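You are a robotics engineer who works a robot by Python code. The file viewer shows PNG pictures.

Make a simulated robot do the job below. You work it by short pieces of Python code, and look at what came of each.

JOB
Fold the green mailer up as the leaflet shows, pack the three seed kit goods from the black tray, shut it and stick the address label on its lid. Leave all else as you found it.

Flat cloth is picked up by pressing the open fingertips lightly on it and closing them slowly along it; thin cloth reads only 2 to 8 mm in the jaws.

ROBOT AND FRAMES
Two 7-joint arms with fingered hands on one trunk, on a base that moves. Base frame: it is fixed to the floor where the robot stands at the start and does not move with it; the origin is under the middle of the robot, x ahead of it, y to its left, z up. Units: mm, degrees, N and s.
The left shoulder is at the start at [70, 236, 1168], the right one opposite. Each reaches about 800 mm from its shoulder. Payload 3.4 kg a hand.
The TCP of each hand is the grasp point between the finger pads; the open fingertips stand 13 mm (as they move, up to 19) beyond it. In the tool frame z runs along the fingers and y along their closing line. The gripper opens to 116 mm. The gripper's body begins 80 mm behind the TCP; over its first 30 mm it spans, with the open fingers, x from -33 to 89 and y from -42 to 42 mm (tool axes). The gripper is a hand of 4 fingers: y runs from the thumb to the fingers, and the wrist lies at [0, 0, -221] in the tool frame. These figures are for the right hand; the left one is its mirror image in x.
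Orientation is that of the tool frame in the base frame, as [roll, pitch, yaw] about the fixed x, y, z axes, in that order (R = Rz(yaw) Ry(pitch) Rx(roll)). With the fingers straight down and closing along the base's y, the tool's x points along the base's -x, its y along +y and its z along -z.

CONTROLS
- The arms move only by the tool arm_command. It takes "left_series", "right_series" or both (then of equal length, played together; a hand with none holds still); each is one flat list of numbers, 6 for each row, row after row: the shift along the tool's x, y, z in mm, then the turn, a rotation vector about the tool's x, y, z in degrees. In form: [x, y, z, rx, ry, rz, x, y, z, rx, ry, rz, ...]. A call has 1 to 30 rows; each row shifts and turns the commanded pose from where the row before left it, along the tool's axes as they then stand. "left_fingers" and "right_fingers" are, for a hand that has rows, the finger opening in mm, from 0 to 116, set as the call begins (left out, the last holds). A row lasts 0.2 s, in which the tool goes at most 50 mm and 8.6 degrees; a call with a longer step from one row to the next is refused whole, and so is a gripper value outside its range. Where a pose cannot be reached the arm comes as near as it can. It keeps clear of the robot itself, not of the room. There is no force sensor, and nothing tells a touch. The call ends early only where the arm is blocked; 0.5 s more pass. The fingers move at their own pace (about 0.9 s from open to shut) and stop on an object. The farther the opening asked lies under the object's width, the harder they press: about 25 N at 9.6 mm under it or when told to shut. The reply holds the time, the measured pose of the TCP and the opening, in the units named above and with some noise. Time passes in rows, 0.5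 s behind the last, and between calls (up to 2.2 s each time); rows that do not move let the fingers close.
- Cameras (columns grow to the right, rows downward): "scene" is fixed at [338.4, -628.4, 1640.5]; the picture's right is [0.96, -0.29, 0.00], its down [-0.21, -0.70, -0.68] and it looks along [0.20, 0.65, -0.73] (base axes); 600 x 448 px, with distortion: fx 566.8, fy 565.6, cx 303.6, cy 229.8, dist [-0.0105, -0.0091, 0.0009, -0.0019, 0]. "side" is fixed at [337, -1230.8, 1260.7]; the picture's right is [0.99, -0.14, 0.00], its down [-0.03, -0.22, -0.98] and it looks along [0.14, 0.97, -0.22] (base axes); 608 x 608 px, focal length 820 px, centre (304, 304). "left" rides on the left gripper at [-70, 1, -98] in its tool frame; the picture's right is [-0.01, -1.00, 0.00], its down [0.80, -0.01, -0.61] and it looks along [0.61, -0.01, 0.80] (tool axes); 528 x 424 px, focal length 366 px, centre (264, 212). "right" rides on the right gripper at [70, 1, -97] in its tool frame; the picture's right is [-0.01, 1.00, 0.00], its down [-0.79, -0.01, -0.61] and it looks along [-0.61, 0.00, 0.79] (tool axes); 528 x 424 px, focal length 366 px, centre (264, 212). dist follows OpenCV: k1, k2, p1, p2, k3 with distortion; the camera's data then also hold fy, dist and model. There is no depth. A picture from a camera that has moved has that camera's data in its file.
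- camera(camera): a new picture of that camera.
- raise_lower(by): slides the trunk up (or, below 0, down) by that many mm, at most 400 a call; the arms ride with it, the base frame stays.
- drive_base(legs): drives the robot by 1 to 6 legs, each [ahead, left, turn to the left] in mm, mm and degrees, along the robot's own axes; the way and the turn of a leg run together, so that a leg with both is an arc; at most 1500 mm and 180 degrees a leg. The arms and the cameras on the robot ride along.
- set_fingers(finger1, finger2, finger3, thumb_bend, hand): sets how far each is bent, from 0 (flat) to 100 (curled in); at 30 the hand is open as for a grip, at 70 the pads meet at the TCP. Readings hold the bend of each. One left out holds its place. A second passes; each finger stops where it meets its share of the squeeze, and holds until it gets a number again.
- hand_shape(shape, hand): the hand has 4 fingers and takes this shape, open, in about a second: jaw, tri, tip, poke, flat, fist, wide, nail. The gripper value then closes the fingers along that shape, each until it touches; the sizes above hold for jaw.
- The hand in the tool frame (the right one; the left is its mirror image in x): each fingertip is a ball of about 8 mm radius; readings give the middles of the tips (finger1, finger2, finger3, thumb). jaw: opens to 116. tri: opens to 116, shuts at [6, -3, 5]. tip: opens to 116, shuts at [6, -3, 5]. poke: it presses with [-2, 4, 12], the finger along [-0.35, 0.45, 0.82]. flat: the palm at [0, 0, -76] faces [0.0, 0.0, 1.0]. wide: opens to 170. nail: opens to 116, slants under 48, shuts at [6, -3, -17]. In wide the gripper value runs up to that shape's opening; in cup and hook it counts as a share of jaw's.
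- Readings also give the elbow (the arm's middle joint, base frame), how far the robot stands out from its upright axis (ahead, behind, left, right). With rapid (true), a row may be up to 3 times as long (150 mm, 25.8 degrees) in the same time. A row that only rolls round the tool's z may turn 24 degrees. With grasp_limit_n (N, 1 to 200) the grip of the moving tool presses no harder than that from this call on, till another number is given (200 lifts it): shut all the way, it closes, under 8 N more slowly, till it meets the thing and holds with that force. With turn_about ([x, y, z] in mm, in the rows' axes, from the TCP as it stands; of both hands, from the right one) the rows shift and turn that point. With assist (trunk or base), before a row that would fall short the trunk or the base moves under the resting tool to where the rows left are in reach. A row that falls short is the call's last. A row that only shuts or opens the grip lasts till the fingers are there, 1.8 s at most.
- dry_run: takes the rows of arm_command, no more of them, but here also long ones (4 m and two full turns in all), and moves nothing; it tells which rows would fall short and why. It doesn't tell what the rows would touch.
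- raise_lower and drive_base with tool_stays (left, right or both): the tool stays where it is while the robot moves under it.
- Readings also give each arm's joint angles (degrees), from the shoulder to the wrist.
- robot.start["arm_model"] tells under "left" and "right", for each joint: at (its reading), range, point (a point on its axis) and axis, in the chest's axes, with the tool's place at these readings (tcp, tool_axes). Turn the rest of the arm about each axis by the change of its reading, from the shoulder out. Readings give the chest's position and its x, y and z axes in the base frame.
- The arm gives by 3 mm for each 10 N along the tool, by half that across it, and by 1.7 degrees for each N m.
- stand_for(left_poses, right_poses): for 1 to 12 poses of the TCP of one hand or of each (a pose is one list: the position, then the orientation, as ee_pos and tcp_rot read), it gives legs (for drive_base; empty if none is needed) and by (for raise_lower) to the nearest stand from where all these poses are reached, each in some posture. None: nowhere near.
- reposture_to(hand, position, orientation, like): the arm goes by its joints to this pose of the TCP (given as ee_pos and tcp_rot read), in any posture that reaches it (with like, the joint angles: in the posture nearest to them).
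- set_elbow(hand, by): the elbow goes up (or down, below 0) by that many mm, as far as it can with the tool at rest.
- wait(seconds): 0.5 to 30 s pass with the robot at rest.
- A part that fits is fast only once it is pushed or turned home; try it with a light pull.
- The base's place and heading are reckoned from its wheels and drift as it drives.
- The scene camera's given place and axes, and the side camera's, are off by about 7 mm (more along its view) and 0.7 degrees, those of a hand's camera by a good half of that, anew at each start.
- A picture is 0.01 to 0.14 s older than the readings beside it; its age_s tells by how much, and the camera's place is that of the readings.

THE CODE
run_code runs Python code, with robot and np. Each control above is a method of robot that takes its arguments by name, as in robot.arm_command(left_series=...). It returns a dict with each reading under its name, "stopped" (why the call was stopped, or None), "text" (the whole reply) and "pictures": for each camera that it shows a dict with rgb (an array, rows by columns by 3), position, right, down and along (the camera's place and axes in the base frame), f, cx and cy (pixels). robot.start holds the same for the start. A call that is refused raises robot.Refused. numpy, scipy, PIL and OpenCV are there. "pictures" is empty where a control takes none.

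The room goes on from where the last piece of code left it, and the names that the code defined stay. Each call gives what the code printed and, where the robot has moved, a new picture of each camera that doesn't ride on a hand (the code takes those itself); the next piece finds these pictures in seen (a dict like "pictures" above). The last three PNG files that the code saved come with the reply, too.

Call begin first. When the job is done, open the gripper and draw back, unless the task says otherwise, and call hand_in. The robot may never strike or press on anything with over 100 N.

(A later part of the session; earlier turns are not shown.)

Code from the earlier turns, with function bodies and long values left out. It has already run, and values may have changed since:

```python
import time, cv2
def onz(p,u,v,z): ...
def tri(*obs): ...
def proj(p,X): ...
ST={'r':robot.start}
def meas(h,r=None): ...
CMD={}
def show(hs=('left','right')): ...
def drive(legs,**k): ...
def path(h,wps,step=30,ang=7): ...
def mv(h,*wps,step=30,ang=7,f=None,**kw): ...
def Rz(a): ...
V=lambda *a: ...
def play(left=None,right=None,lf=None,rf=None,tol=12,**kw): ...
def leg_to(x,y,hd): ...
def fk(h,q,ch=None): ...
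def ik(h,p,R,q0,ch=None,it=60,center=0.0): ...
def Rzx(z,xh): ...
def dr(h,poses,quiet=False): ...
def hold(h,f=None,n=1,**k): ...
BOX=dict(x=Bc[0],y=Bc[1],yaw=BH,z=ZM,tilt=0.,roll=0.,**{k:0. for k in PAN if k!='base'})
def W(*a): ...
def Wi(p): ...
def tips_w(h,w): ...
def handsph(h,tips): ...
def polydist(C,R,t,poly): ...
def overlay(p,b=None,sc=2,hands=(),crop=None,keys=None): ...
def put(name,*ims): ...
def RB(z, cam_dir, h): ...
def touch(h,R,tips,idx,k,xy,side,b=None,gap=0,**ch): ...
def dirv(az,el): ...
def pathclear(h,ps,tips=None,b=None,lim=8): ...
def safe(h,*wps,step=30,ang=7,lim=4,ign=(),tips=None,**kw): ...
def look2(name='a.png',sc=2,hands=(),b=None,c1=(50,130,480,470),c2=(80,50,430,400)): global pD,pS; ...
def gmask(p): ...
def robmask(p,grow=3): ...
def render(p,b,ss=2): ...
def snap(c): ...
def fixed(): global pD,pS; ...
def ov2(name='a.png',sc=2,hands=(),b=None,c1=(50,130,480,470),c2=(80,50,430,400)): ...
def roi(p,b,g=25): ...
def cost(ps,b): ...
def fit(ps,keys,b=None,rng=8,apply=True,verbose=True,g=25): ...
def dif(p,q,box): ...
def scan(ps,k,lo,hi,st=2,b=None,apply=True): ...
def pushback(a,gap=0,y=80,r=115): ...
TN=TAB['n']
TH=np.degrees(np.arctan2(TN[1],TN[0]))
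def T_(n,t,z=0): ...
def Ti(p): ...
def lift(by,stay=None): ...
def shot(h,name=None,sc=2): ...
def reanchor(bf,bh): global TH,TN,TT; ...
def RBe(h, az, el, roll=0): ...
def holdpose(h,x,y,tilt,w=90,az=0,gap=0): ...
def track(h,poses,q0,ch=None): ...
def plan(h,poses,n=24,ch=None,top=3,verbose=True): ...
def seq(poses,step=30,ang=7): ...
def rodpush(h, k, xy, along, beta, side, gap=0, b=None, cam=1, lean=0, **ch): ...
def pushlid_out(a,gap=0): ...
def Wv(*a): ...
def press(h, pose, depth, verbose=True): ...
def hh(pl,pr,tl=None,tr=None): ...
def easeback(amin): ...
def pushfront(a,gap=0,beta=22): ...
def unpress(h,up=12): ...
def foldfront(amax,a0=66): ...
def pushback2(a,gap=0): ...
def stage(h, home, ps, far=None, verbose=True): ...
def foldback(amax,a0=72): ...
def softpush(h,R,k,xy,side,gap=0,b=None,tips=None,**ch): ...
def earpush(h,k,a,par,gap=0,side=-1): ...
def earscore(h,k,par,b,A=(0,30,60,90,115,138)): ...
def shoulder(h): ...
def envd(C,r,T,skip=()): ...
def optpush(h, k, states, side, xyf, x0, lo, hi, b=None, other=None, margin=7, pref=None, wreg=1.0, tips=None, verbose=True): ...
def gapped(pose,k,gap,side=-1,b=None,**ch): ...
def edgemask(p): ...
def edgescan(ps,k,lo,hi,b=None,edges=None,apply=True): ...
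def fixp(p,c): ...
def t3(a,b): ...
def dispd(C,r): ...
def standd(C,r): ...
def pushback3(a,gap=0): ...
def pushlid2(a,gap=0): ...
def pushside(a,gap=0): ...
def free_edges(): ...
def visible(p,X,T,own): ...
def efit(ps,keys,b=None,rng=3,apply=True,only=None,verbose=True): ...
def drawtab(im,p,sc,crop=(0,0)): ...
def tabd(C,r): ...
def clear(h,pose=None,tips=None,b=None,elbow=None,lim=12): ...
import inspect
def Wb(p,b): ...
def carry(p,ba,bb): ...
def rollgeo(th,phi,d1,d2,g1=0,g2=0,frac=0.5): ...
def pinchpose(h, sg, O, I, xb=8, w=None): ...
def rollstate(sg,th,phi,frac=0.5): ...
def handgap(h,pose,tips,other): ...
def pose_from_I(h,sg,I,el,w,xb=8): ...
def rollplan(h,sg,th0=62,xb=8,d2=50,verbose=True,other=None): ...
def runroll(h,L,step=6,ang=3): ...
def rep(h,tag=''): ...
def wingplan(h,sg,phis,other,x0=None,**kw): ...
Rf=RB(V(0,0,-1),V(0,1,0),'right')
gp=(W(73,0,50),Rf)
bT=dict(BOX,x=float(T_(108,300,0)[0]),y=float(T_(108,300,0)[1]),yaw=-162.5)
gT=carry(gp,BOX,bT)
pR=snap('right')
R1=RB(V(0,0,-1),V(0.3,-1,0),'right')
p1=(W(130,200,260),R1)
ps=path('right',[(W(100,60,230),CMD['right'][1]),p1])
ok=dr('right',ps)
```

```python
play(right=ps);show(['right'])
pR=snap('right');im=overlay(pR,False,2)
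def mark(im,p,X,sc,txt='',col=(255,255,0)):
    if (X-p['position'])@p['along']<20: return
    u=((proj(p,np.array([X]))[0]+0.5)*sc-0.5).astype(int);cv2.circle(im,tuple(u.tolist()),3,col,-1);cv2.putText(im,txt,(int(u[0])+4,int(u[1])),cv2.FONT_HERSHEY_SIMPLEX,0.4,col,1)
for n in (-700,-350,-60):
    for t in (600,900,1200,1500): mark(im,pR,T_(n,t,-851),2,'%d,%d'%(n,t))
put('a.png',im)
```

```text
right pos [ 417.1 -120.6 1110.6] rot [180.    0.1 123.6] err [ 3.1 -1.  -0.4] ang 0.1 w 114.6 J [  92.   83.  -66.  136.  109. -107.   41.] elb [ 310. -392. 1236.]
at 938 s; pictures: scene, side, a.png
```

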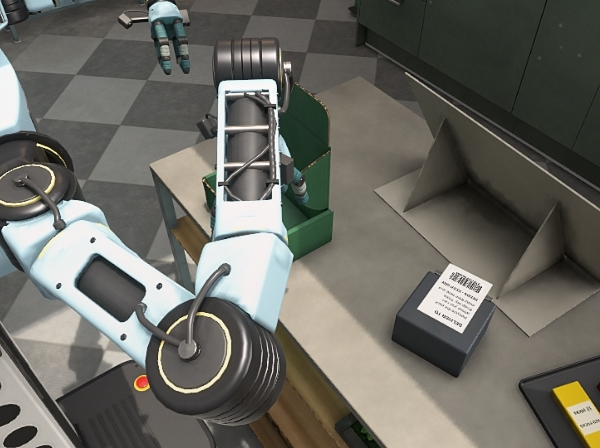

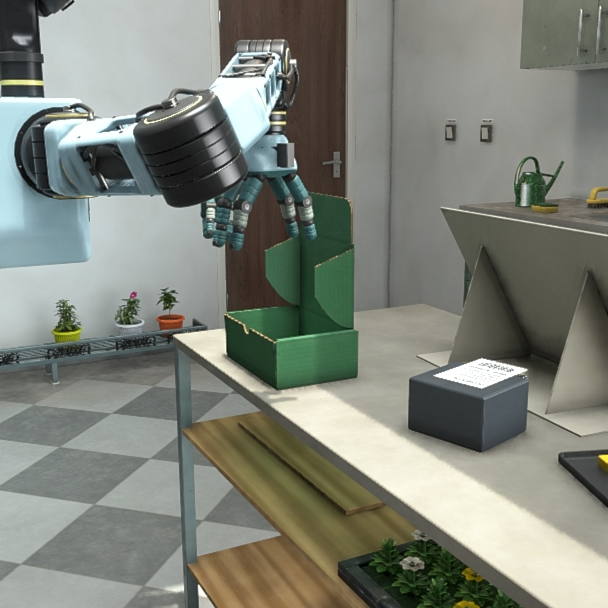

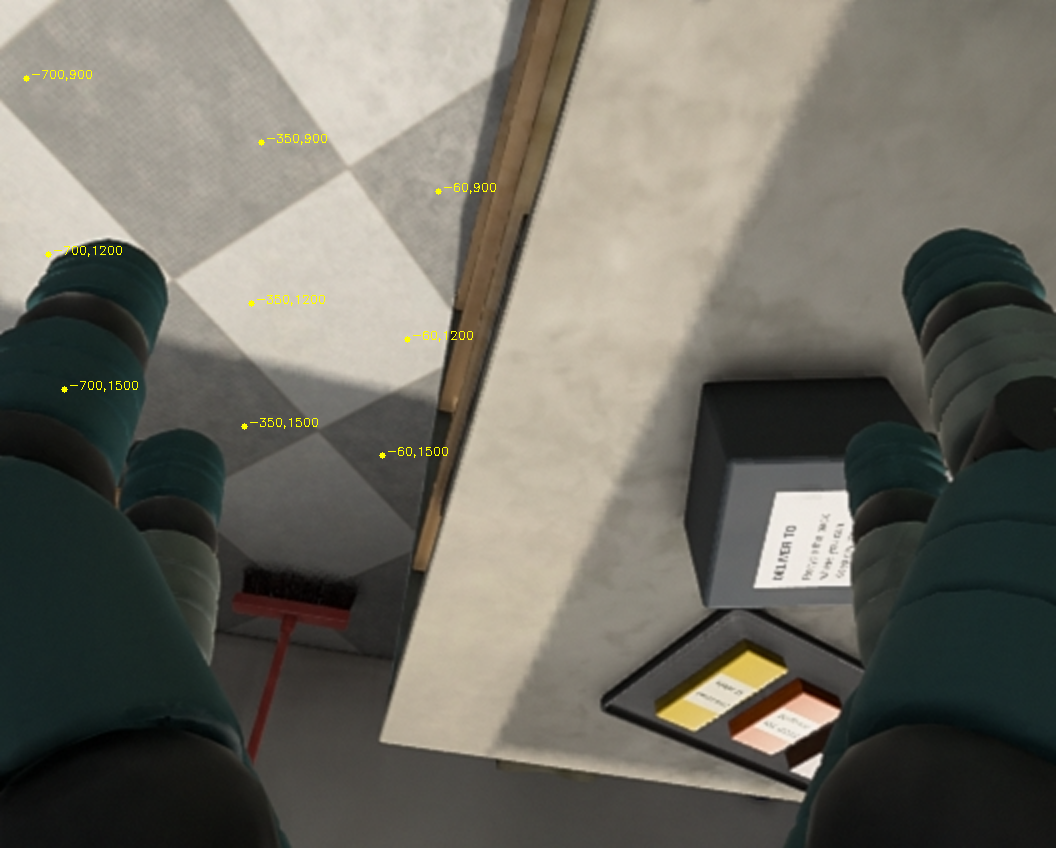

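```python
def chat(n,t,dh,z=1215):
    p=T_(n,t,0);R=Rz(TH+dh);return (V(p[0],p[1],z)+R@V(6,1.5,0),R.T)
def Rdown(camdir): return Rzx(V(0,0,-1),np.array(camdir,float))
goods0={'y':V(785,-427,866),'o':V(865,-428,866),'b':V(950,-431,872)}
print({k:Ti(v).round() for k,v in goods0.items()})
Rpl=RB(V(0,0,-1),V(1,0,0),'right')
def route(g,cd):
    Rp=Rdown(cd);return seq([(g,Rp),(g+V(0,0,170),Rp),(T_(60,700,200),Rdown(-TN+cd)),(W(80,0,170),Rpl),(W(5,0,120),Rpl),(W(5,-33,18),Rpl),(W(5,33,18),Rpl)],step=40,ang=12)
res=[]
for dh in (60,90):
  for tc in (700,800,900):
    for cd in (V(0,1,0),V(0,-1,0)):
      for z in (1230,):
        ch=chat(-345,tc,dh,z);o=plan('right',route(goods0['b'],cd),n=8,ch=ch,verbose=False)
        print(dh,tc,cd,z,[(round(a[1]),a[2].round().tolist(),a[3].round().tolist()) for a in o[:1]])
```

```text
{'y': array([241., 904.,  15.]), 'o': array([318., 929.,  15.]), 'b': array([398., 957.,  21.])}
60 700 [0. 1. 0.] 1230 []
60 700 [ 0. -1.  0.] 1230 []
60 800 [0. 1. 0.] 1230 []
60 800 [ 0. -1.  0.] 1230 []
60 900 [0. 1. 0.] 1230 []
60 900 [ 0. -1.  0.] 1230 []
90 700 [0. 1. 0.] 1230 []
90 700 [ 0. -1.  0.] 1230 []
90 800 [0. 1. 0.] 1230 []
90 800 [ 0. -1.  0.] 1230 []
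90 900 [0. 1. 0.] 1230 []
90 900 [ 0. -1.  0.] 1230 []
at 938 s; pictures: none, as the robot has not moved
```

```python
for dh in (45,70,90):
  for tc in (750,900,1050,1200):
    for z in (1180,):
        ch=chat(-335,tc,dh,z);sh=fk('right',np.zeros(7),ch)[2][1];out=[]
        for cd in (V(0,1,0),V(0,-1,0)):
            Rp=Rdown(cd);g=goods0['b'];o=plan('right',seq([(g,Rp),(g+V(0,0,120),Rp)],step=40),n=6,ch=ch,verbose=False);out.append([(round(a[1]),a[2].round().tolist()) for a in o[:1]])
        print(dh,tc,z,Ti(sh).round(),round(np.linalg.norm(g+V(0,0,221)-sh)),out)
pl=seq([(W(80,0,170),Rpl),(W(5,0,120),Rpl),(W(5,-33,18),Rpl),(W(5,33,18),Rpl)],step=40)
for dh in (45,70,90):
  for tc in (450,600,750):
    ch=chat(-335,tc,dh,1230);o=plan('right',pl,n=6,ch=ch,verbose=False);print('place',dh,tc,[(round(a[1]),a[2].round().tolist(),Wi(a[4][-1]).round().tolist()) for a in o[:1]])
```

```text
45 750 1180 [-117.  864.  329.] 531 [[(20, [100.0, 84.0, -120.0, 59.0, 101.0, -74.0, 35.0])], [(20, [95.0, 85.0, -114.0, 59.0, 101.0, -74.0, -146.0])]]
45 900 1180 [-117. 1014.  329.] 526 [[(18, [59.0, 68.0, -61.0, 61.0, 80.0, -85.0, 53.0])], [(22, [79.0, 71.0, -92.0, 62.0, 93.0, -77.0, -127.0])]]
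45 1050 1180 [-117. 1164.  329.] 562 [[(23, [80.0, 43.0, -89.0, 39.0, 90.0, -81.0, 58.0])], [(25, [83.0, 44.0, -98.0, 41.0, 97.0, -78.0, -122.0])]]
45 1200 1180 [-117. 1314.  329.] 633 [[], []]
70 750 1180 [-90. 761. 329.] 532 [[(23, [-42.0, 112.0, -80.0, 58.0, -141.0, -58.0, -21.0])], [(21, [21.0, 112.0, -100.0, 58.0, -14.0, 54.0, 1.0])]]
70 900 1180 [-90. 911. 329.] 497 [[(26, [77.0, 112.0, -101.0, 73.0, -79.0, 70.0, -133.0])], [(25, [44.0, 111.0, -85.0, 73.0, 120.0, -59.0, -138.0])]]
70 1050 1180 [ -90. 1061.  329.] 506 [[(14, [109.0, 94.0, -124.0, 70.0, 94.0, -76.0, 63.0])], [(23, [57.0, 94.0, -77.0, 70.0, 99.0, -72.0, -118.0])]]
70 1200 1180 [ -90. 1211.  329.] 557 [[(20, [69.0, 64.0, -73.0, 43.0, 85.0, -83.0, 65.0])], [(21, [73.0, 65.0, -81.0, 45.0, 90.0, -80.0, -114.0])]]
90 750 1180 [-101.  677.  329.] 578 [[(10, [123.0, 127.0, -43.0, 21.0, 14.0, -91.0, -9.0])], []]
90 900 1180 [-101.  827.  329.] 522 [[(13, [44.0, 64.0, 122.0, 63.0, 111.0, 91.0, 155.0])], [(6, [120.0, 141.0, -92.0, 63.0, 62.0, -95.0, -151.0])]]
90 1050 1180 [-101.  977.  329.] 506 [[(20, [79.0, 121.0, -106.0, 70.0, -76.0, 69.0, -128.0])], [(16, [128.0, 130.0, -105.0, 70.0, 63.0, -95.0, -131.0])]]
90 1200 1180 [-101. 1127.  329.] 534 [[(21, [74.0, 99.0, -98.0, 57.0, -75.0, 72.0, -117.0])], [(34, [21.0, 102.0, -62.0, 58.0, 124.0, -63.0, -122.0])]]
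place 45 450 [(29, [101.0, 53.0, -99.0, 129.0, 95.0, -86.0, 31.0], [-40.0, 319.0, 333.0])]
place 45 600 [(33, [102.0, 23.0, -102.0, 94.0, 100.0, -82.0, 24.0], [-31.0, 319.0, 338.0])]
place 45 750 []
place 70 450 []
place 70 600 [(26, [97.0, 66.0, -96.0, 122.0, 93.0, -89.0, 36.0], [-75.0, 308.0, 341.0])]
place 70 750 [(29, [99.0, 37.0, -101.0, 81.0, 98.0, -86.0, 24.0], [-35.0, 320.0, 334.0])]
place 90 450 []
place 90 600 [(11, [87.0, 105.0, -84.0, 139.0, 92.0, -91.0, 34.0], [-59.0, 292.0, 386.0])]
place 90 750 [(23, [91.0, 75.0, -89.0, 105.0, 90.0, -92.0, 31.0], [-58.0, 310.0, 348.0])]
at 938 s; pictures: none, as the robot has not moved
```

```python
R2=RB(V(0,0,-1),V(-0.8,-1,0),'right')
ps=path('right',[(W(120,260,240),R2)]);print(pathclear('right',ps,lim=15));assert dr('right',ps);play(right=ps)
pR=snap('right');fixed()
put('a.png',overlay(pR,False,1.5),overlay(pS,False,1.5))
```

```text
{}
at 941 s; pictures: scene, side, a.png
```

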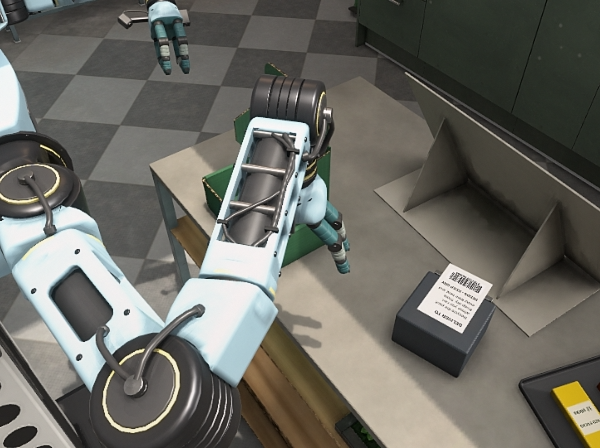

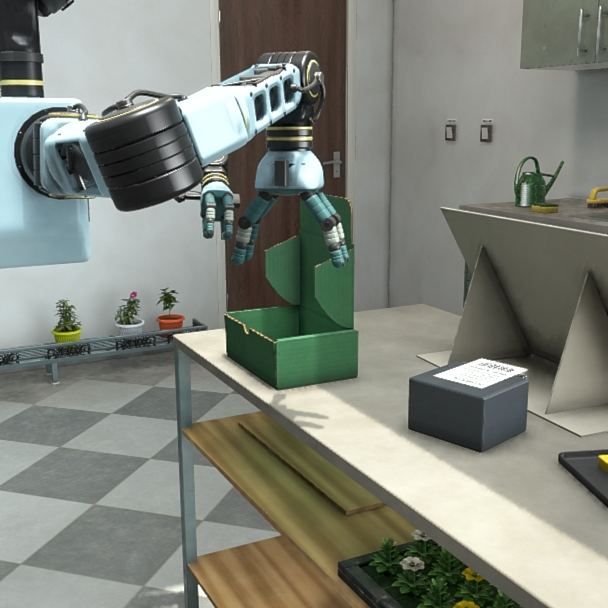

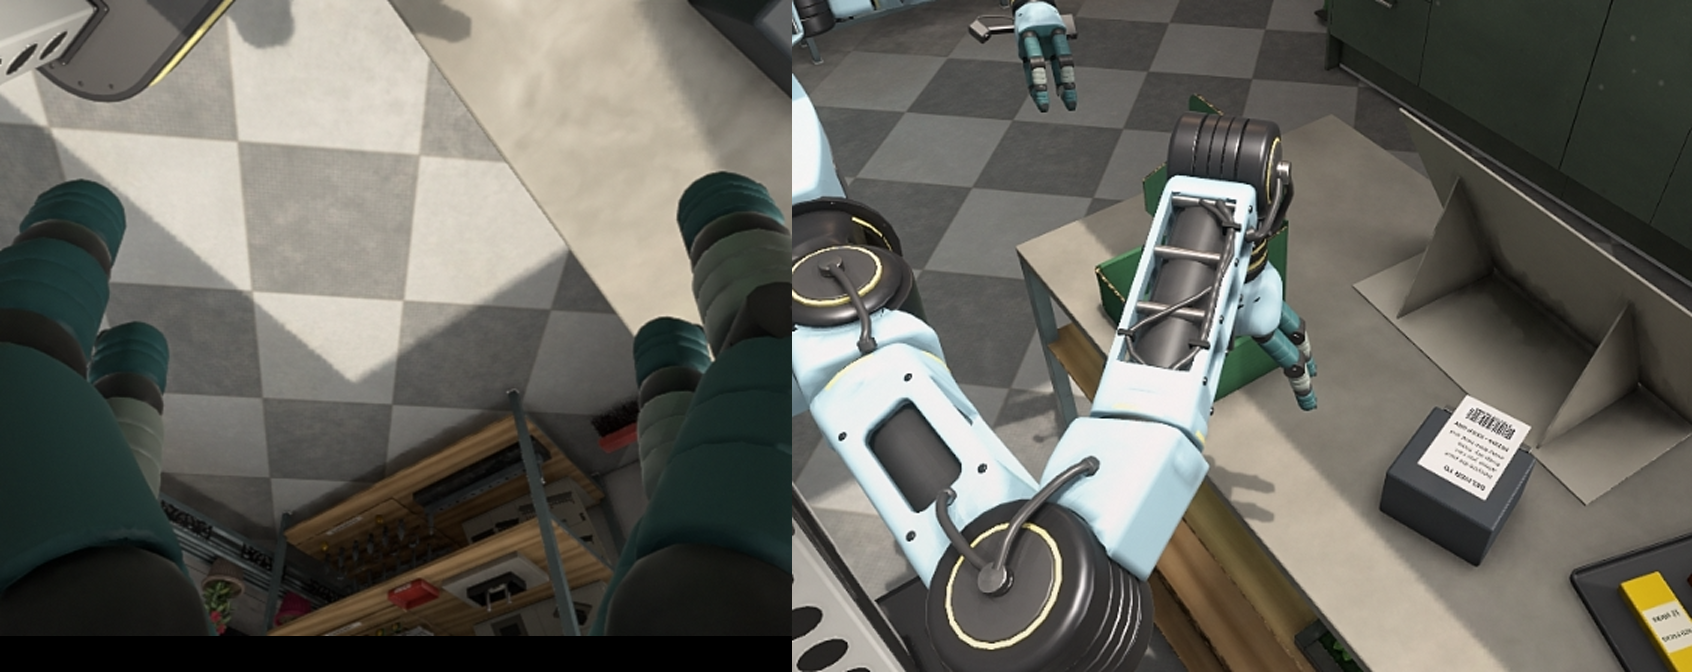

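```python
bx,by,bh=ST['r']['robot x, y, heading']
def rob(X): return (Rz(-bh)@(X-V(bx,by,0)))[:2]
pts=[(232,3),(190,48),(150,88),(120,101),(90,99),(60,85),(38,68)]
for z in (150,200,250,300):
    print(z,[rob(onz(pR,u/1.5,v/1.5,z)).round().tolist() for u,v in pts])
# front right corner from the earlier scene picture
for z in (150,200,250,300):
    print('scene',z,[rob(onz(pS,u,v,z)).round().tolist() for u,v in [(62,400),(120,365),(150,357),(172,370),(213,435)]])
```

```text
150 [[73.0, -227.0], [-36.0, -225.0], [-145.0, -220.0], [-206.0, -199.0], [-245.0, -162.0], [-264.0, -114.0], [-268.0, -74.0]]
200 [[87.0, -229.0], [-17.0, -228.0], [-120.0, -223.0], [-179.0, -203.0], [-215.0, -168.0], [-234.0, -122.0], [-237.0, -84.0]]
250 [[101.0, -232.0], [3.0, -230.0], [-96.0, -226.0], [-151.0, -207.0], [-186.0, -174.0], [-203.0, -131.0], [-206.0, -95.0]]
300 [[115.0, -235.0], [22.0, -233.0], [-71.0, -229.0], [-123.0, -211.0], [-156.0, -179.0], [-173.0, -139.0], [-176.0, -105.0]]
scene 150 [[-62.0, 267.0], [117.0, 274.0], [200.0, 246.0], [233.0, 168.0], [232.0, -74.0]]
scene 200 [[-58.0, 234.0], [115.0, 241.0], [196.0, 214.0], [228.0, 138.0], [226.0, -96.0]]
scene 250 [[-54.0, 200.0], [113.0, 207.0], [191.0, 181.0], [222.0, 108.0], [221.0, -118.0]]
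scene 300 [[-50.0, 167.0], [111.0, 173.0], [186.0, 148.0], [216.0, 78.0], [215.0, -140.0]]
at 941 s; pictures: none, as the robot has not moved
```

```python
Rp=Rdown(V(0,1,0));g=goods0['b']+V(0,15,0)
def route2(g):
    return seq([(W(5,33,18),Rpl),(W(5,-36,18),Rpl),(W(5,0,120),Rpl),(W(70,0,170),Rpl),(W(60,190,170),Rpl),(T_(230,640,170),Rdown(-TN*0.5+V(0,1,0))),(g+V(0,0,130),Rp),(g,Rp)],step=30,ang=10)
for dh in (50,57,64,71):
  for tc in (640,680,720,760):
    ext=113*np.cos(np.radians(90-dh))+148*np.sin(np.radians(90-dh))+115
    for z in (1170,1220):
        ch=chat(-ext-52,tc,dh,z);rt=route2(g);q,e,_=ik('right',*rt[0],V(100,30,-100,90,98,-85,25),ch,60,0.05)
        mg,Q,E=track('right',rt,q,ch);sh=fk('right',np.zeros(7),ch)[2][1]
        if mg>0: print(dh,tc,z,round(-ext-52),round(mg),Q[0].round(),Q[-1].round(),round(np.linalg.norm(g+V(0,0,221)-sh)),round(np.linalg.norm(W(5,-36,239)-sh)))
```

```text
50 640 1170 -349 7 [ 83.  34. -95.  85.  85. -81.  11.] [  95.   87. -122.   34.  113.  -76.   11.] 569 527
50 640 1220 -349 11 [ 76.  32. -93.  81.  80. -78.  10.] [  64.   78. -109.   21.  131.  -71.    4.] 578 537
50 680 1170 -349 8 [ 83.  25. -94.  72.  86. -82.   8.] [ 100.   90. -120.   45.  105.  -76.   20.] 556 563
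50 680 1220 -349 20 [ 76.  23. -93.  68.  81. -78.   6.] [  74.   84. -110.   38.  118.  -68.   16.] 565 572
57 640 1170 -342 6 [ 83.  46. -95.  95.  84. -81.  16.] [ 153.  110. -124.   37.   58.  -91.    8.] 566 495
57 640 1220 -342 2 [ 75.  45. -93.  91.  79. -77.  15.] [ 160.  108. -145.   28.   69.  -82.    5.] 575 505
57 680 1170 -342 6 [ 83.  38. -94.  84.  85. -81.  14.] [ 154.  113. -125.   48.   56.  -95.   15.] 550 531
57 680 1220 -342 17 [ 76.  36. -93.  80.  80. -77.  12.] [  95.   96. -130.   42.  117.  -67.   15.] 559 541
57 720 1170 -342 6 [ 83.  29. -93.  71.  86. -81.   9.] [ 153.  114. -129.   56.   60.  -95.   23.] 537 567
57 720 1220 -342 15 [ 76.  27. -92.  67.  82. -78.   8.] [  94.   97. -124.   51.  109.  -67.   24.] 547 576
64 680 1170 -333 5 [ 82.  51. -94.  94.  84. -81.  18.] [ 155.  123. -101.   50.   35. -102.    6.] 547 498
64 680 1220 -333 12 [ 75.  49. -93.  90.  79. -76.  18.] [ 144.  121. -113.   44.   53.  -89.   10.] 557 509
64 720 1170 -333 5 [ 83.  42. -94.  83.  85. -81.  15.] [ 155.  125. -107.   58.   39. -103.   14.] 532 535
64 720 1220 -333 17 [ 76.  40. -92.  79.  81. -77.  14.] [ 143.  123. -117.   53.   57.  -90.   18.] 542 544
64 760 1170 -333 6 [ 83.  33. -93.  69.  86. -81.  11.] [ 154.  125. -113.   64.   44. -104.   22.] 520 572
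64 760 1220 -333 3 [ 76.  31. -91.  65.  82. -77.   9.] [ 140.  122. -122.   60.   62.  -89.   27.] 529 581
71 720 1170 -322 5 [ 82.  55. -94.  93.  84. -80.  20.] [ 152.  131.  -89.   59.   28. -106.    6.] 531 502
71 720 1220 -322 11 [ 75.  53. -92.  90.  80. -76.  20.] [ 139.  132. -101.   54.   48.  -93.   13.] 540 513
71 760 1170 -322 5 [ 82.  46. -93.  82.  86. -81.  17.] [ 150.  133.  -96.   66.   35. -107.   15.] 516 539
71 760 1220 -322 14 [ 75.  44. -92.  78.  82. -76.  16.] [ 138.  133. -106.   62.   52.  -94.   21.] 525 549
at 941 s; pictures: none, as the robot has not moved
```

```python
bx,by,bh=ST['r']['robot x, y, heading']
def robp(a,l,z):
    bx,by,bh=ST['r']['robot x, y, heading'];return V(bx,by,0)+Rz(bh)@V(a,l,z)
safe('left',(robp(330,250,1030),RB(V(0,0.3,-1),V(1,0,0),'left')),lim=15)
safe('right',(W(120,200,220),RB(V(0,0,-1),V(1,-0.6,0),'right')),lim=15)
show(['left','right'])
p=T_(-420,225,0);drive([leg_to(p[0],p[1],TH)[0]])
p=T_(-420,715,0);drive([leg_to(p[0],p[1],TH)[0]])
drive([leg_to(p[0],p[1],TH+64)[1]])
print(Ti(meas('right')[0]).round(),Ti(meas('left')[0]).round())
```

```text
left pos [ 265.4  390.1 1032.4] rot [162.    0.3  17.1] err [-5.   2.7  2.4] ang 1.3 w 0.0 J [ 66.  93. -62. 137. 107. -80. -48.] elb [ -39.  565. 1234.]
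right pos [ 423.9 -117.5 1070.5] rot [-179.9    0.2  166. ] err [ 0.4 -0.9 -0.5] ang 0.2 w 114.6 J [  82.   84.  -66.  138.  101. -101.   -4.] elb [ 306. -393. 1231.]
base [-48.3, 27.1, 17.5] [386.0, 263.0, 577.0, 571.0]
base [99.3, -427.9, 17.4] [386.0, 263.0, 578.0, 570.0]
base [102.8, -431.3, 82.5] [386.0, 263.0, 577.0, 571.0]
[-22. 530. 220.] [-509.  304.  182.]
at 956 s; pictures: scene, side
```

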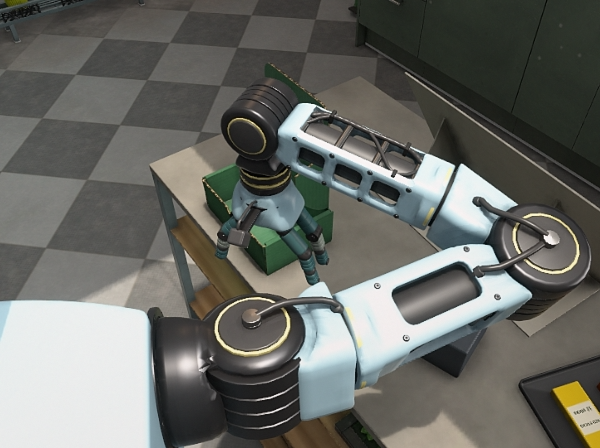

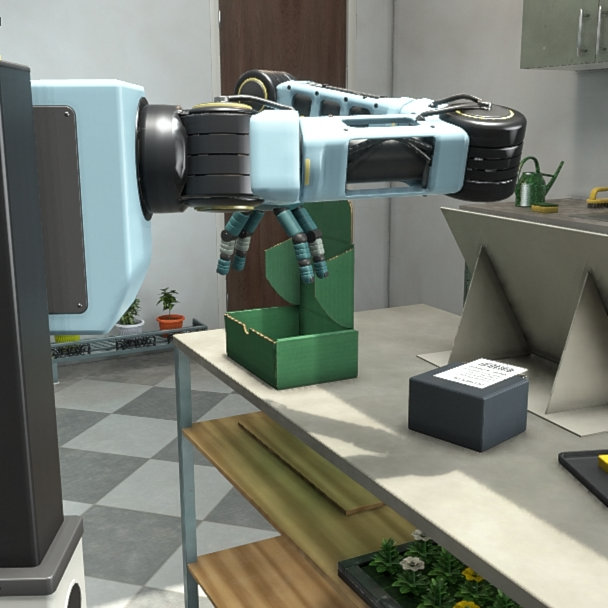

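```python
p=T_(-338,715,0);drive([leg_to(p[0],p[1],TH+64)[0]])
print(Ti(V(*ST['r']['robot x, y, heading'][:2],0)).round(),ST['r']['chest position'])
Rpl=RB(V(0,0,-1),V(1,0,0),'right')
safe('right',(W(105,100,190),Rpl),(W(100,20,175),Rpl),lim=20);show(['right'])
pR=snap('right');fixed();put('a.png',overlay(pR,None,1.5))
```

```text
base [168.9, -418.2, 82.2] [385.0, 263.0, 577.0, 570.0]
[-345.  714. -851.] [171.9, -415.0, 1225.9]
right pos [ 390.    63.  1025.4] rot [-179.9   -0.3 -163.1] err [-0.   1.7 -0.6] ang 0.3 w 114.6 J [ 83.  37. -77.  93.  85. -99.  30.] elb [ 589. -167. 1205.]
at 960 s; pictures: scene, side, a.png
```

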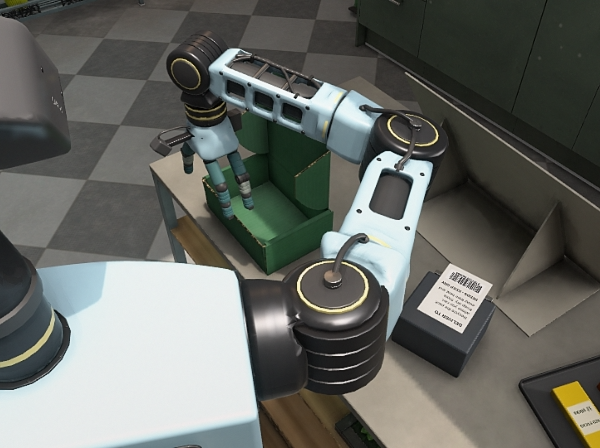

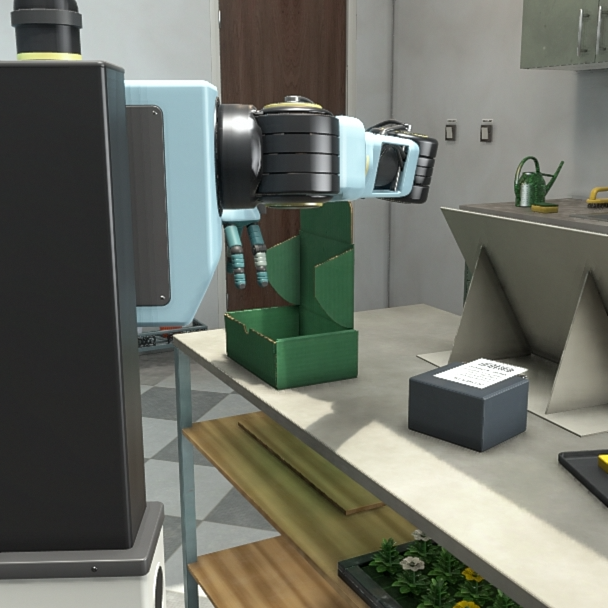

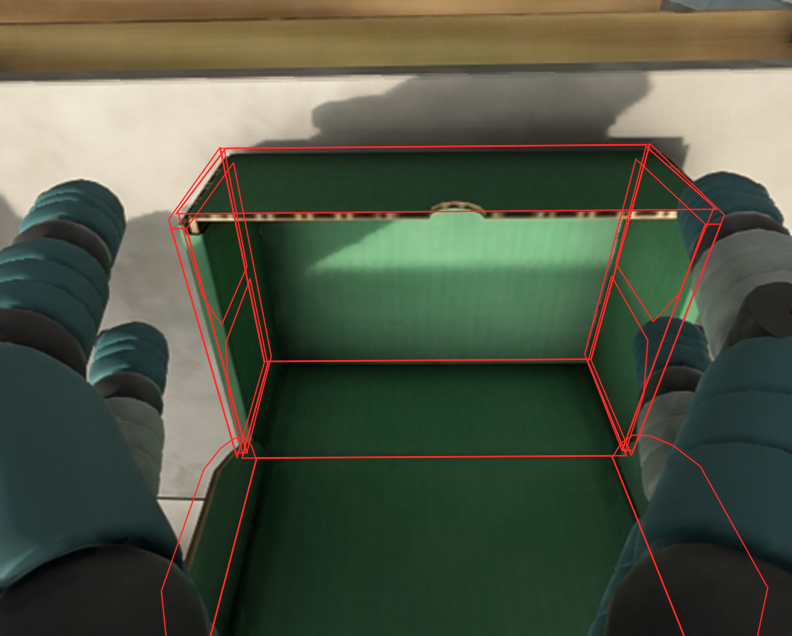

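```python
bf=dict(BOX);bh_=efit([pR],['x','y','yaw'],apply=False);reanchor(bf,bh_);BOX.update(bh_)
Rp=Rdown(V(0,1,0));Rpl=RB(V(0,0,-1),V(1,0,0),'right')
Rmid=Rdown(-TN*0.6+V(0,1,0))
toTray=[(W(70,190,180),Rpl),(T_(190,660,190),Rmid),(T_(290,830,190),Rp)]
ps=path('right',toTray);print(pathclear('right',ps,lim=25));assert dr('right',ps);play(right=ps);show(['right'])
print(clear('right',elbow=ST['r']['right_elbow'],lim=80))
pA=snap('right');put('a.png',overlay(pA,False,2))
```

```text
{'x': 480.5, 'y': 113.7, 'yaw': -163.0} 29.7 245
drift 0.7 4.0 -0.02
{'stand': (10.7, 'tip0', 21)}
right pos [ 812.2 -338.3 1037.7] rot [-180.    -0.1   90. ] err [ 2.1 -0.3 -3.3] ang 0.1 w 114.6 J [ 77. 134. -80. 105.  99. -88.  54.] elb [ 610. -569. 1268.]
{'stand': (34.1, 'cam')}
at 966 s; pictures: scene, side, a.png
```

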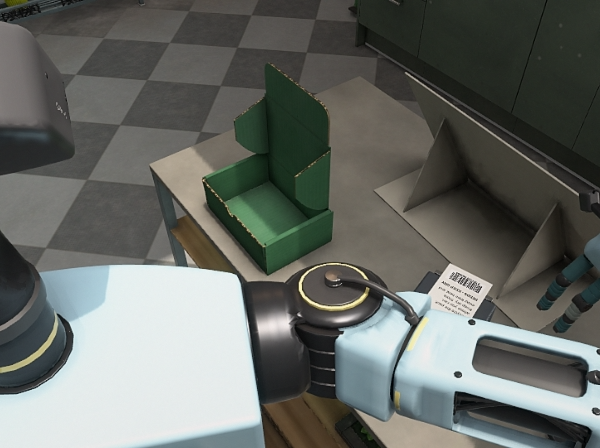

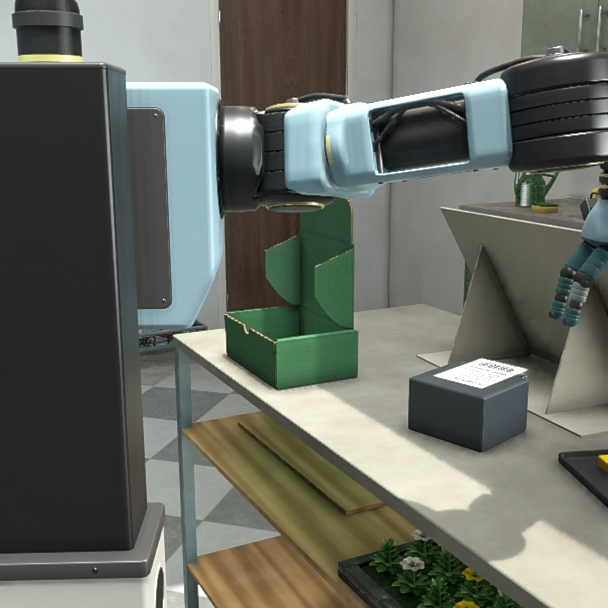

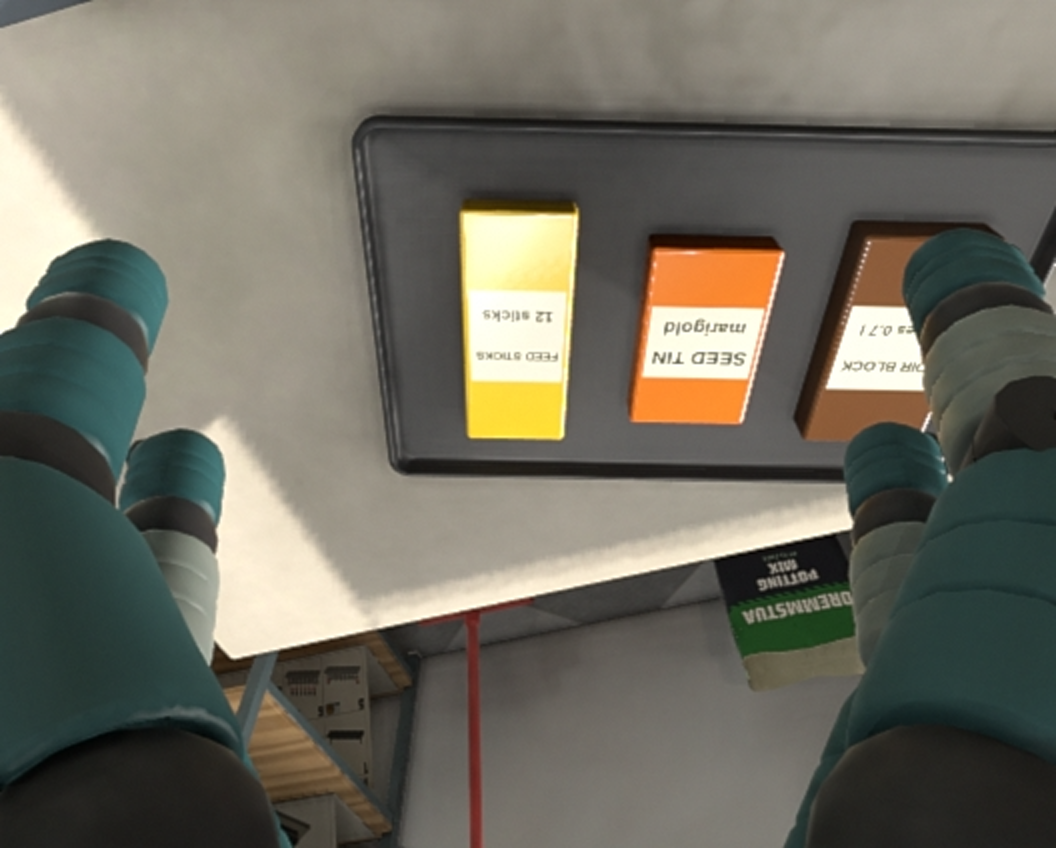

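```python
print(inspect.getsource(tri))
safe('right',(V(890,-400,990),Rp),lim=20)
pB=snap('right');put('a.png',overlay(pB,False,2))
```

```text
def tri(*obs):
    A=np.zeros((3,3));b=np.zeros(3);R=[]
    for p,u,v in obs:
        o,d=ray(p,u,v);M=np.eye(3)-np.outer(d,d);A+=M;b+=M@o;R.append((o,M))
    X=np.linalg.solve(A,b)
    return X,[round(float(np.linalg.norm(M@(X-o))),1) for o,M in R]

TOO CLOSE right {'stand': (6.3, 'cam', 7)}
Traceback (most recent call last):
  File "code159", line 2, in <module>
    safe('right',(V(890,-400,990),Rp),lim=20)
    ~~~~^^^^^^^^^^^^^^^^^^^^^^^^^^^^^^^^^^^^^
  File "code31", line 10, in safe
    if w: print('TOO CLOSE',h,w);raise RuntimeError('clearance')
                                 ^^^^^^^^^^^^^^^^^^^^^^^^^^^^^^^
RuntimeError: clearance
at 966 s; pictures: none, as the robot has not moved
```

```python
safe('right',(T_(280,900,170),Rp),(T_(345,935,135),Rp),lim=20);show(['right'])
pB=snap('right');put('a.png',overlay(pB,False,2))
```

```text
right pos [ 894.9 -421.6  983.3] rot [179.9  -0.1  90. ] err [ 1.3  0.5 -2.7] ang 0.1 w 114.6 J [ 81. 130. -92.  80.  98. -82.  32.] elb [ 623. -559. 1245.]
at 968 s; pictures: scene, side, a.png
```

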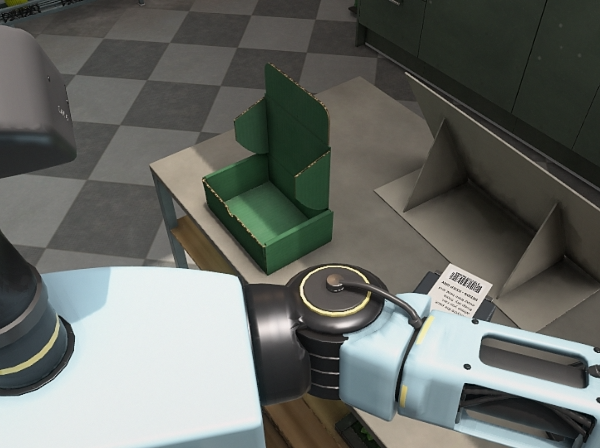

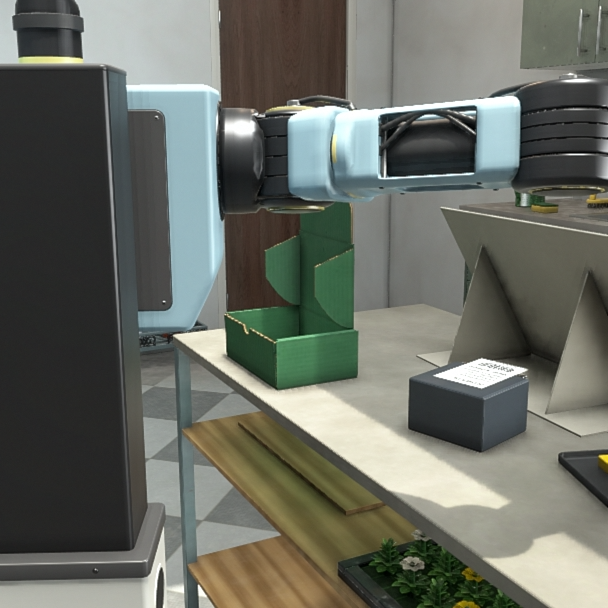

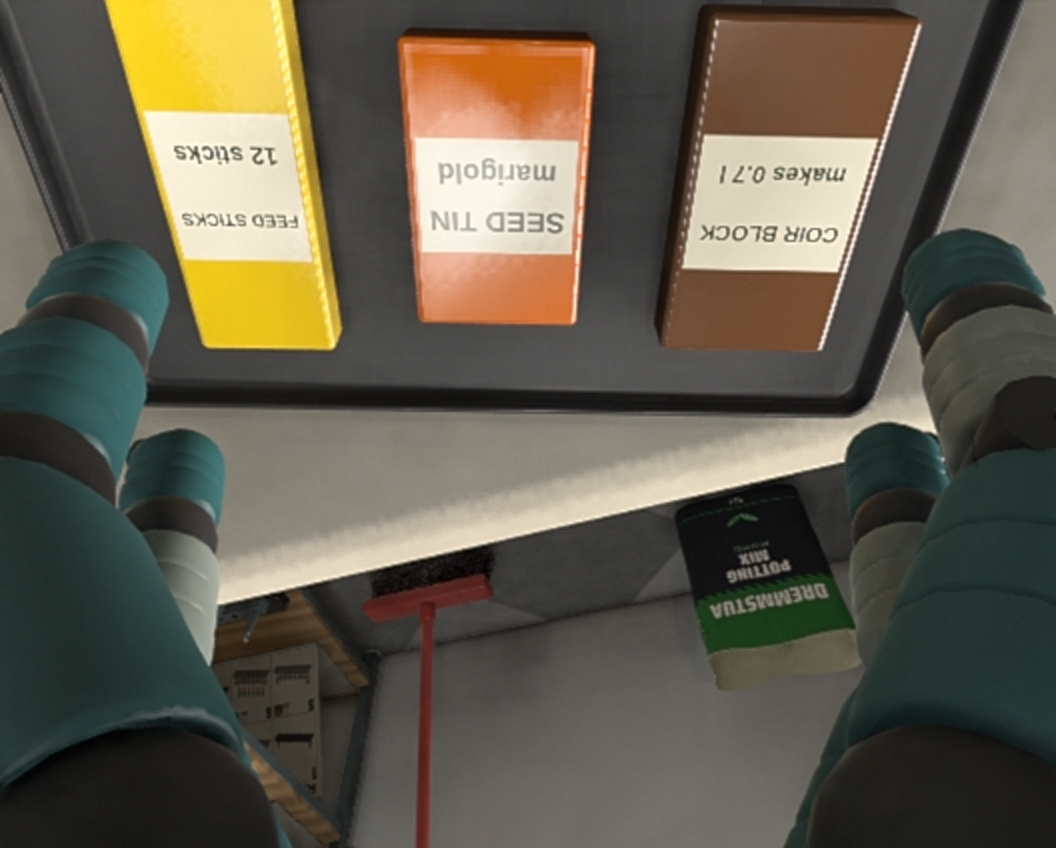

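```python
def tr2(a,b): 
    X,e=tri((pA,a[0]/2-.25,a[1]/2-.25),(pB,b[0]/2-.25,b[1]/2-.25));return X,e
obs={'y':[((469,290),(144,111)),((566,292),(289,114)),((563,382),(312,262)),((472,380),(182,260))],
     'o':[((651,306),(414,137)),((763,308),(576,140)),((748,380),(573,254)),((642,378),(422,252))],
     'b':[((849,306),(703,134)),((826,388),(683,268))]}
Z={}
for k,L in obs.items():
    X=[tr2(*o) for o in L];print(k,[(x.round(1).tolist(),e) for x,e in X]);Z[k]=np.mean([x[2] for x,e in X])
def oz(p,uv,z): return onz(p,uv[0]/2-.25,uv[1]/2-.25,z)
cor={'y':(pA,[(460,211),(579,212),(565,440),(468,438)]),'o':(pB,[(399,38),(596,41),(577,325),(420,322)]),'b':(pB,[(712,18),(922,20),(823,352),(665,348)])}
G={}
for k,(p,L) in cor.items():
    X=np.array([oz(p,u,Z[k]) for u in L]);c=X.mean(0);ax=(X[0]+X[1]-X[2]-X[3])/2;wd=(X[1]+X[2]-X[0]-X[3])/2
    G[k]=dict(c=c,L=np.linalg.norm(ax),W=np.linalg.norm(wd),ax=ax/np.linalg.norm(ax));print(k,c.round(1),round(G[k]['L'],1),round(G[k]['W'],1),round(np.degrees(np.arctan2(ax[1],ax[0])),1))
print('yellow in B',[oz(pB,u,Z['y']).round(1) for u in[(203,347),(333,350)]],[oz(pA,u,Z['y']).round(1) for u in[(468,438),(565,440)]])
print('bottom of brown',tr2((795,418),(655,323)),'rim',tr2((398,474),(100,405)))
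```

```text
y [([786.0, -405.5, 866.6], [0.1, 0.1]), ([825.4, -407.1, 865.3], [0.1, 0.1]), ([824.7, -449.8, 868.2], [0.4, 0.4]), ([784.9, -448.3, 868.7], [0.6, 0.6])]
o [([860.1, -412.9, 867.3], [0.0, 0.0]), ([905.7, -413.9, 867.9], [0.1, 0.1]), ([905.6, -448.1, 869.0], [0.3, 0.3]), ([859.2, -446.8, 869.1], [0.1, 0.1])]
b [([941.0, -413.0, 867.8], [0.4, 0.4]), ([940.2, -452.6, 869.5], [0.0, 0.0])]
y [ 805.5 -427.3  867.2] 109.2 45.0 88.4
o [ 883.2 -430.4  868.3] 84.2 51.5 88.3
b [ 965.6 -433.7  868.6] 99.1 53.9 89.0
yellow in B [array([ 781.5, -481.2,  867.2]), array([ 825.3, -482.8,  867.2])] [array([ 781.3, -481.1,  867.2]), array([ 826.5, -482.7,  867.2])]
bottom of brown (array([ 936.3, -479.7,  855.6]), [0.3, 0.3]) rim (array([ 748.8, -493.4,  880.6]), [1.7, 1.7])
at 968 s; pictures: none, as the robot has not moved
```

```python
_handsph0=handsph
HELD={'left':None,'right':None}
def handsph(h,tips):
    S_,N=_handsph0(h,tips)
    if HELD[h] is not None: S_=np.vstack([S_,HELD[h]]);N=N+['item']*len(HELD[h])
    return S_,N
def itemsph(L,Wd,off,zc=6,r=8):
    return np.array([[x-off,y,zc,r] for x in np.linspace(-L/2+r,L/2-r,7) for y in np.linspace(-Wd/2+r,Wd/2-r,3)])
G['y']['W']=44.5;G['y']['c'][0]=805.2
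def pickpose(k,off,z=867):
    g=G[k];c=g['c']+g['ax']*off;return (V(c[0],c[1],z),Rdown(g['ax']))
def settle(h,P,R,n=2,ax=(1,1,1)):
    # move so that the measured TCP is at P
    for i in range(n):
        e=(P-meas(h)[0])*np.array(ax)
        if np.linalg.norm(e)<0.8: break
        mv(h,(CMD[h][0]+e,R),step=5)
pp=pickpose('y',14)
hold('right',58,2)
safe('right',(pp[0]+V(0,0,70),pp[1]),lim=15);mv('right',(pp[0]+V(0,0,28),pp[1]),step=10);settle('right',pp[0]+V(0,0,28),pp[1])
def showgood(p,k,sc=1.5):
    im=overlay(p,False,sc);g=G[k];u=g['ax'];v=np.cross(u,[0,0,1]);X=np.array([g['c']+u*a*g['L']/2+v*b*g['W']/2 for a,b in((1,1),(1,-1),(-1,-1),(-1,1))])
    cv2.polylines(im,[(((proj(p,X)+0.5)*sc-0.5)*16).astype(np.int32)],True,(255,0,0),1,cv2.LINE_AA,4);return im
pR=snap('right');put('a.png',showgood(pR,'y',2));show(['right'])
```

```text
right pos [ 806.4 -414.8  895. ] rot [-179.8   -0.1   88.4] err [ 1.  -0.8 -1.2] ang 0.2 w 57.7 J [  85.  139. -109.  102.   89.  -67.   47.] elb [ 591. -593. 1236.]
at 974 s; pictures: scene, side, a.png
```

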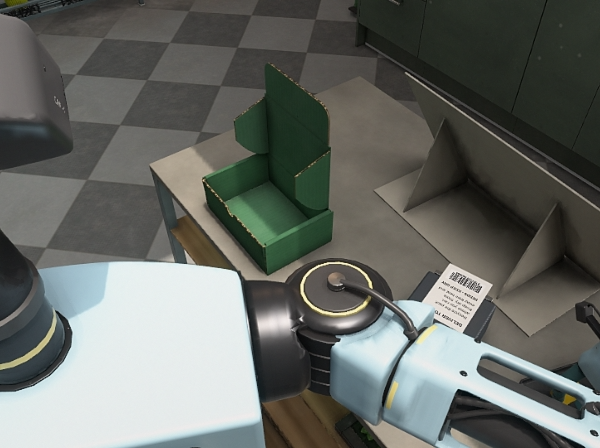

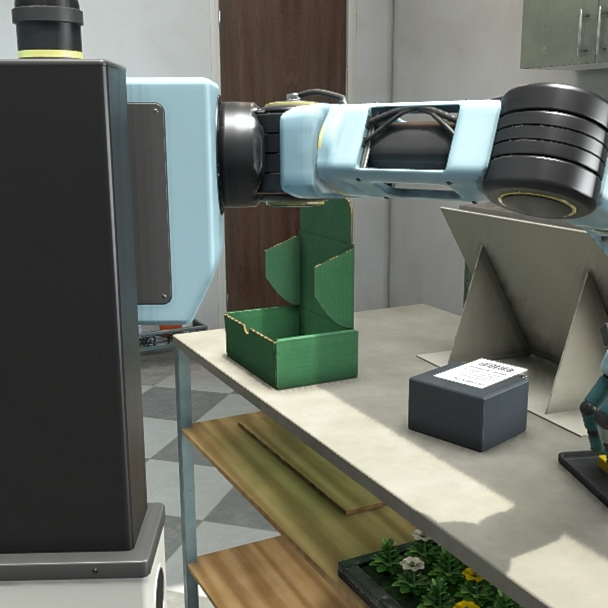

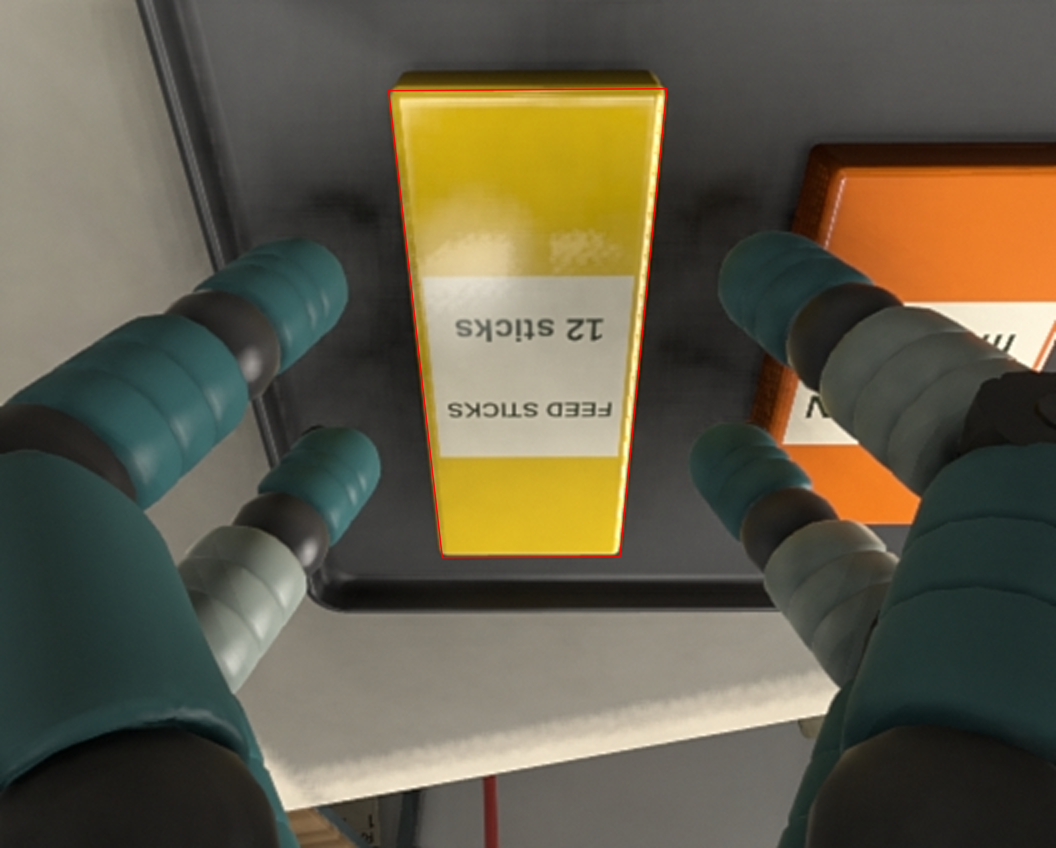

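```python
mv('right',(CMD['right'][0]-V(0,0,28),None),step=6);show(['right'])
hold('right',0,4,grasp_limit_n=18);show(['right']);print(ST['r']['right_fingertips']);zg=meas('right')[0][2]
HELD['right']=itemsph(109,44.5,14)
mv('right',(CMD['right'][0]+V(0,0,30),None),step=6);mv('right',(CMD['right'][0]+V(0,0,90),None),step=18);show(['right'])
pR=snap('right');put('a.png',overlay(pR,False,1.5))
```

```text
right pos [ 806.6 -416.8  867. ] rot [-179.9    0.    88.4] err [ 1.2 -2.8 -1.2] ang 0.1 w 57.6 J [  86.  137. -114.  100.   88.  -63.   47.] elb [ 597. -586. 1228.]
right pos [ 806.5 -416.9  866.8] rot [180.   -0.1  88.2] err [ 1.1 -2.9 -1.4] ang 0.2 w 39.9 J [  86.  137. -114.  100.   88.  -63.   47.] elb [ 597. -586. 1228.]
[[18.2, 29.2, 4.4], [-19.1, 28.9, 4.5], [-18.7, -26.2, 3.8], [18.5, -25.2, 4.1]]
right pos [ 805.  -414.8  984.9] rot [-179.9    0.    88.4] err [-0.4 -0.8 -3.3] ang 0.1 w 39.3 J [ 80. 144. -93. 107.  96. -79.  46.] elb [ 572. -602. 1260.]
at 980 s; pictures: scene, side, a.png
```

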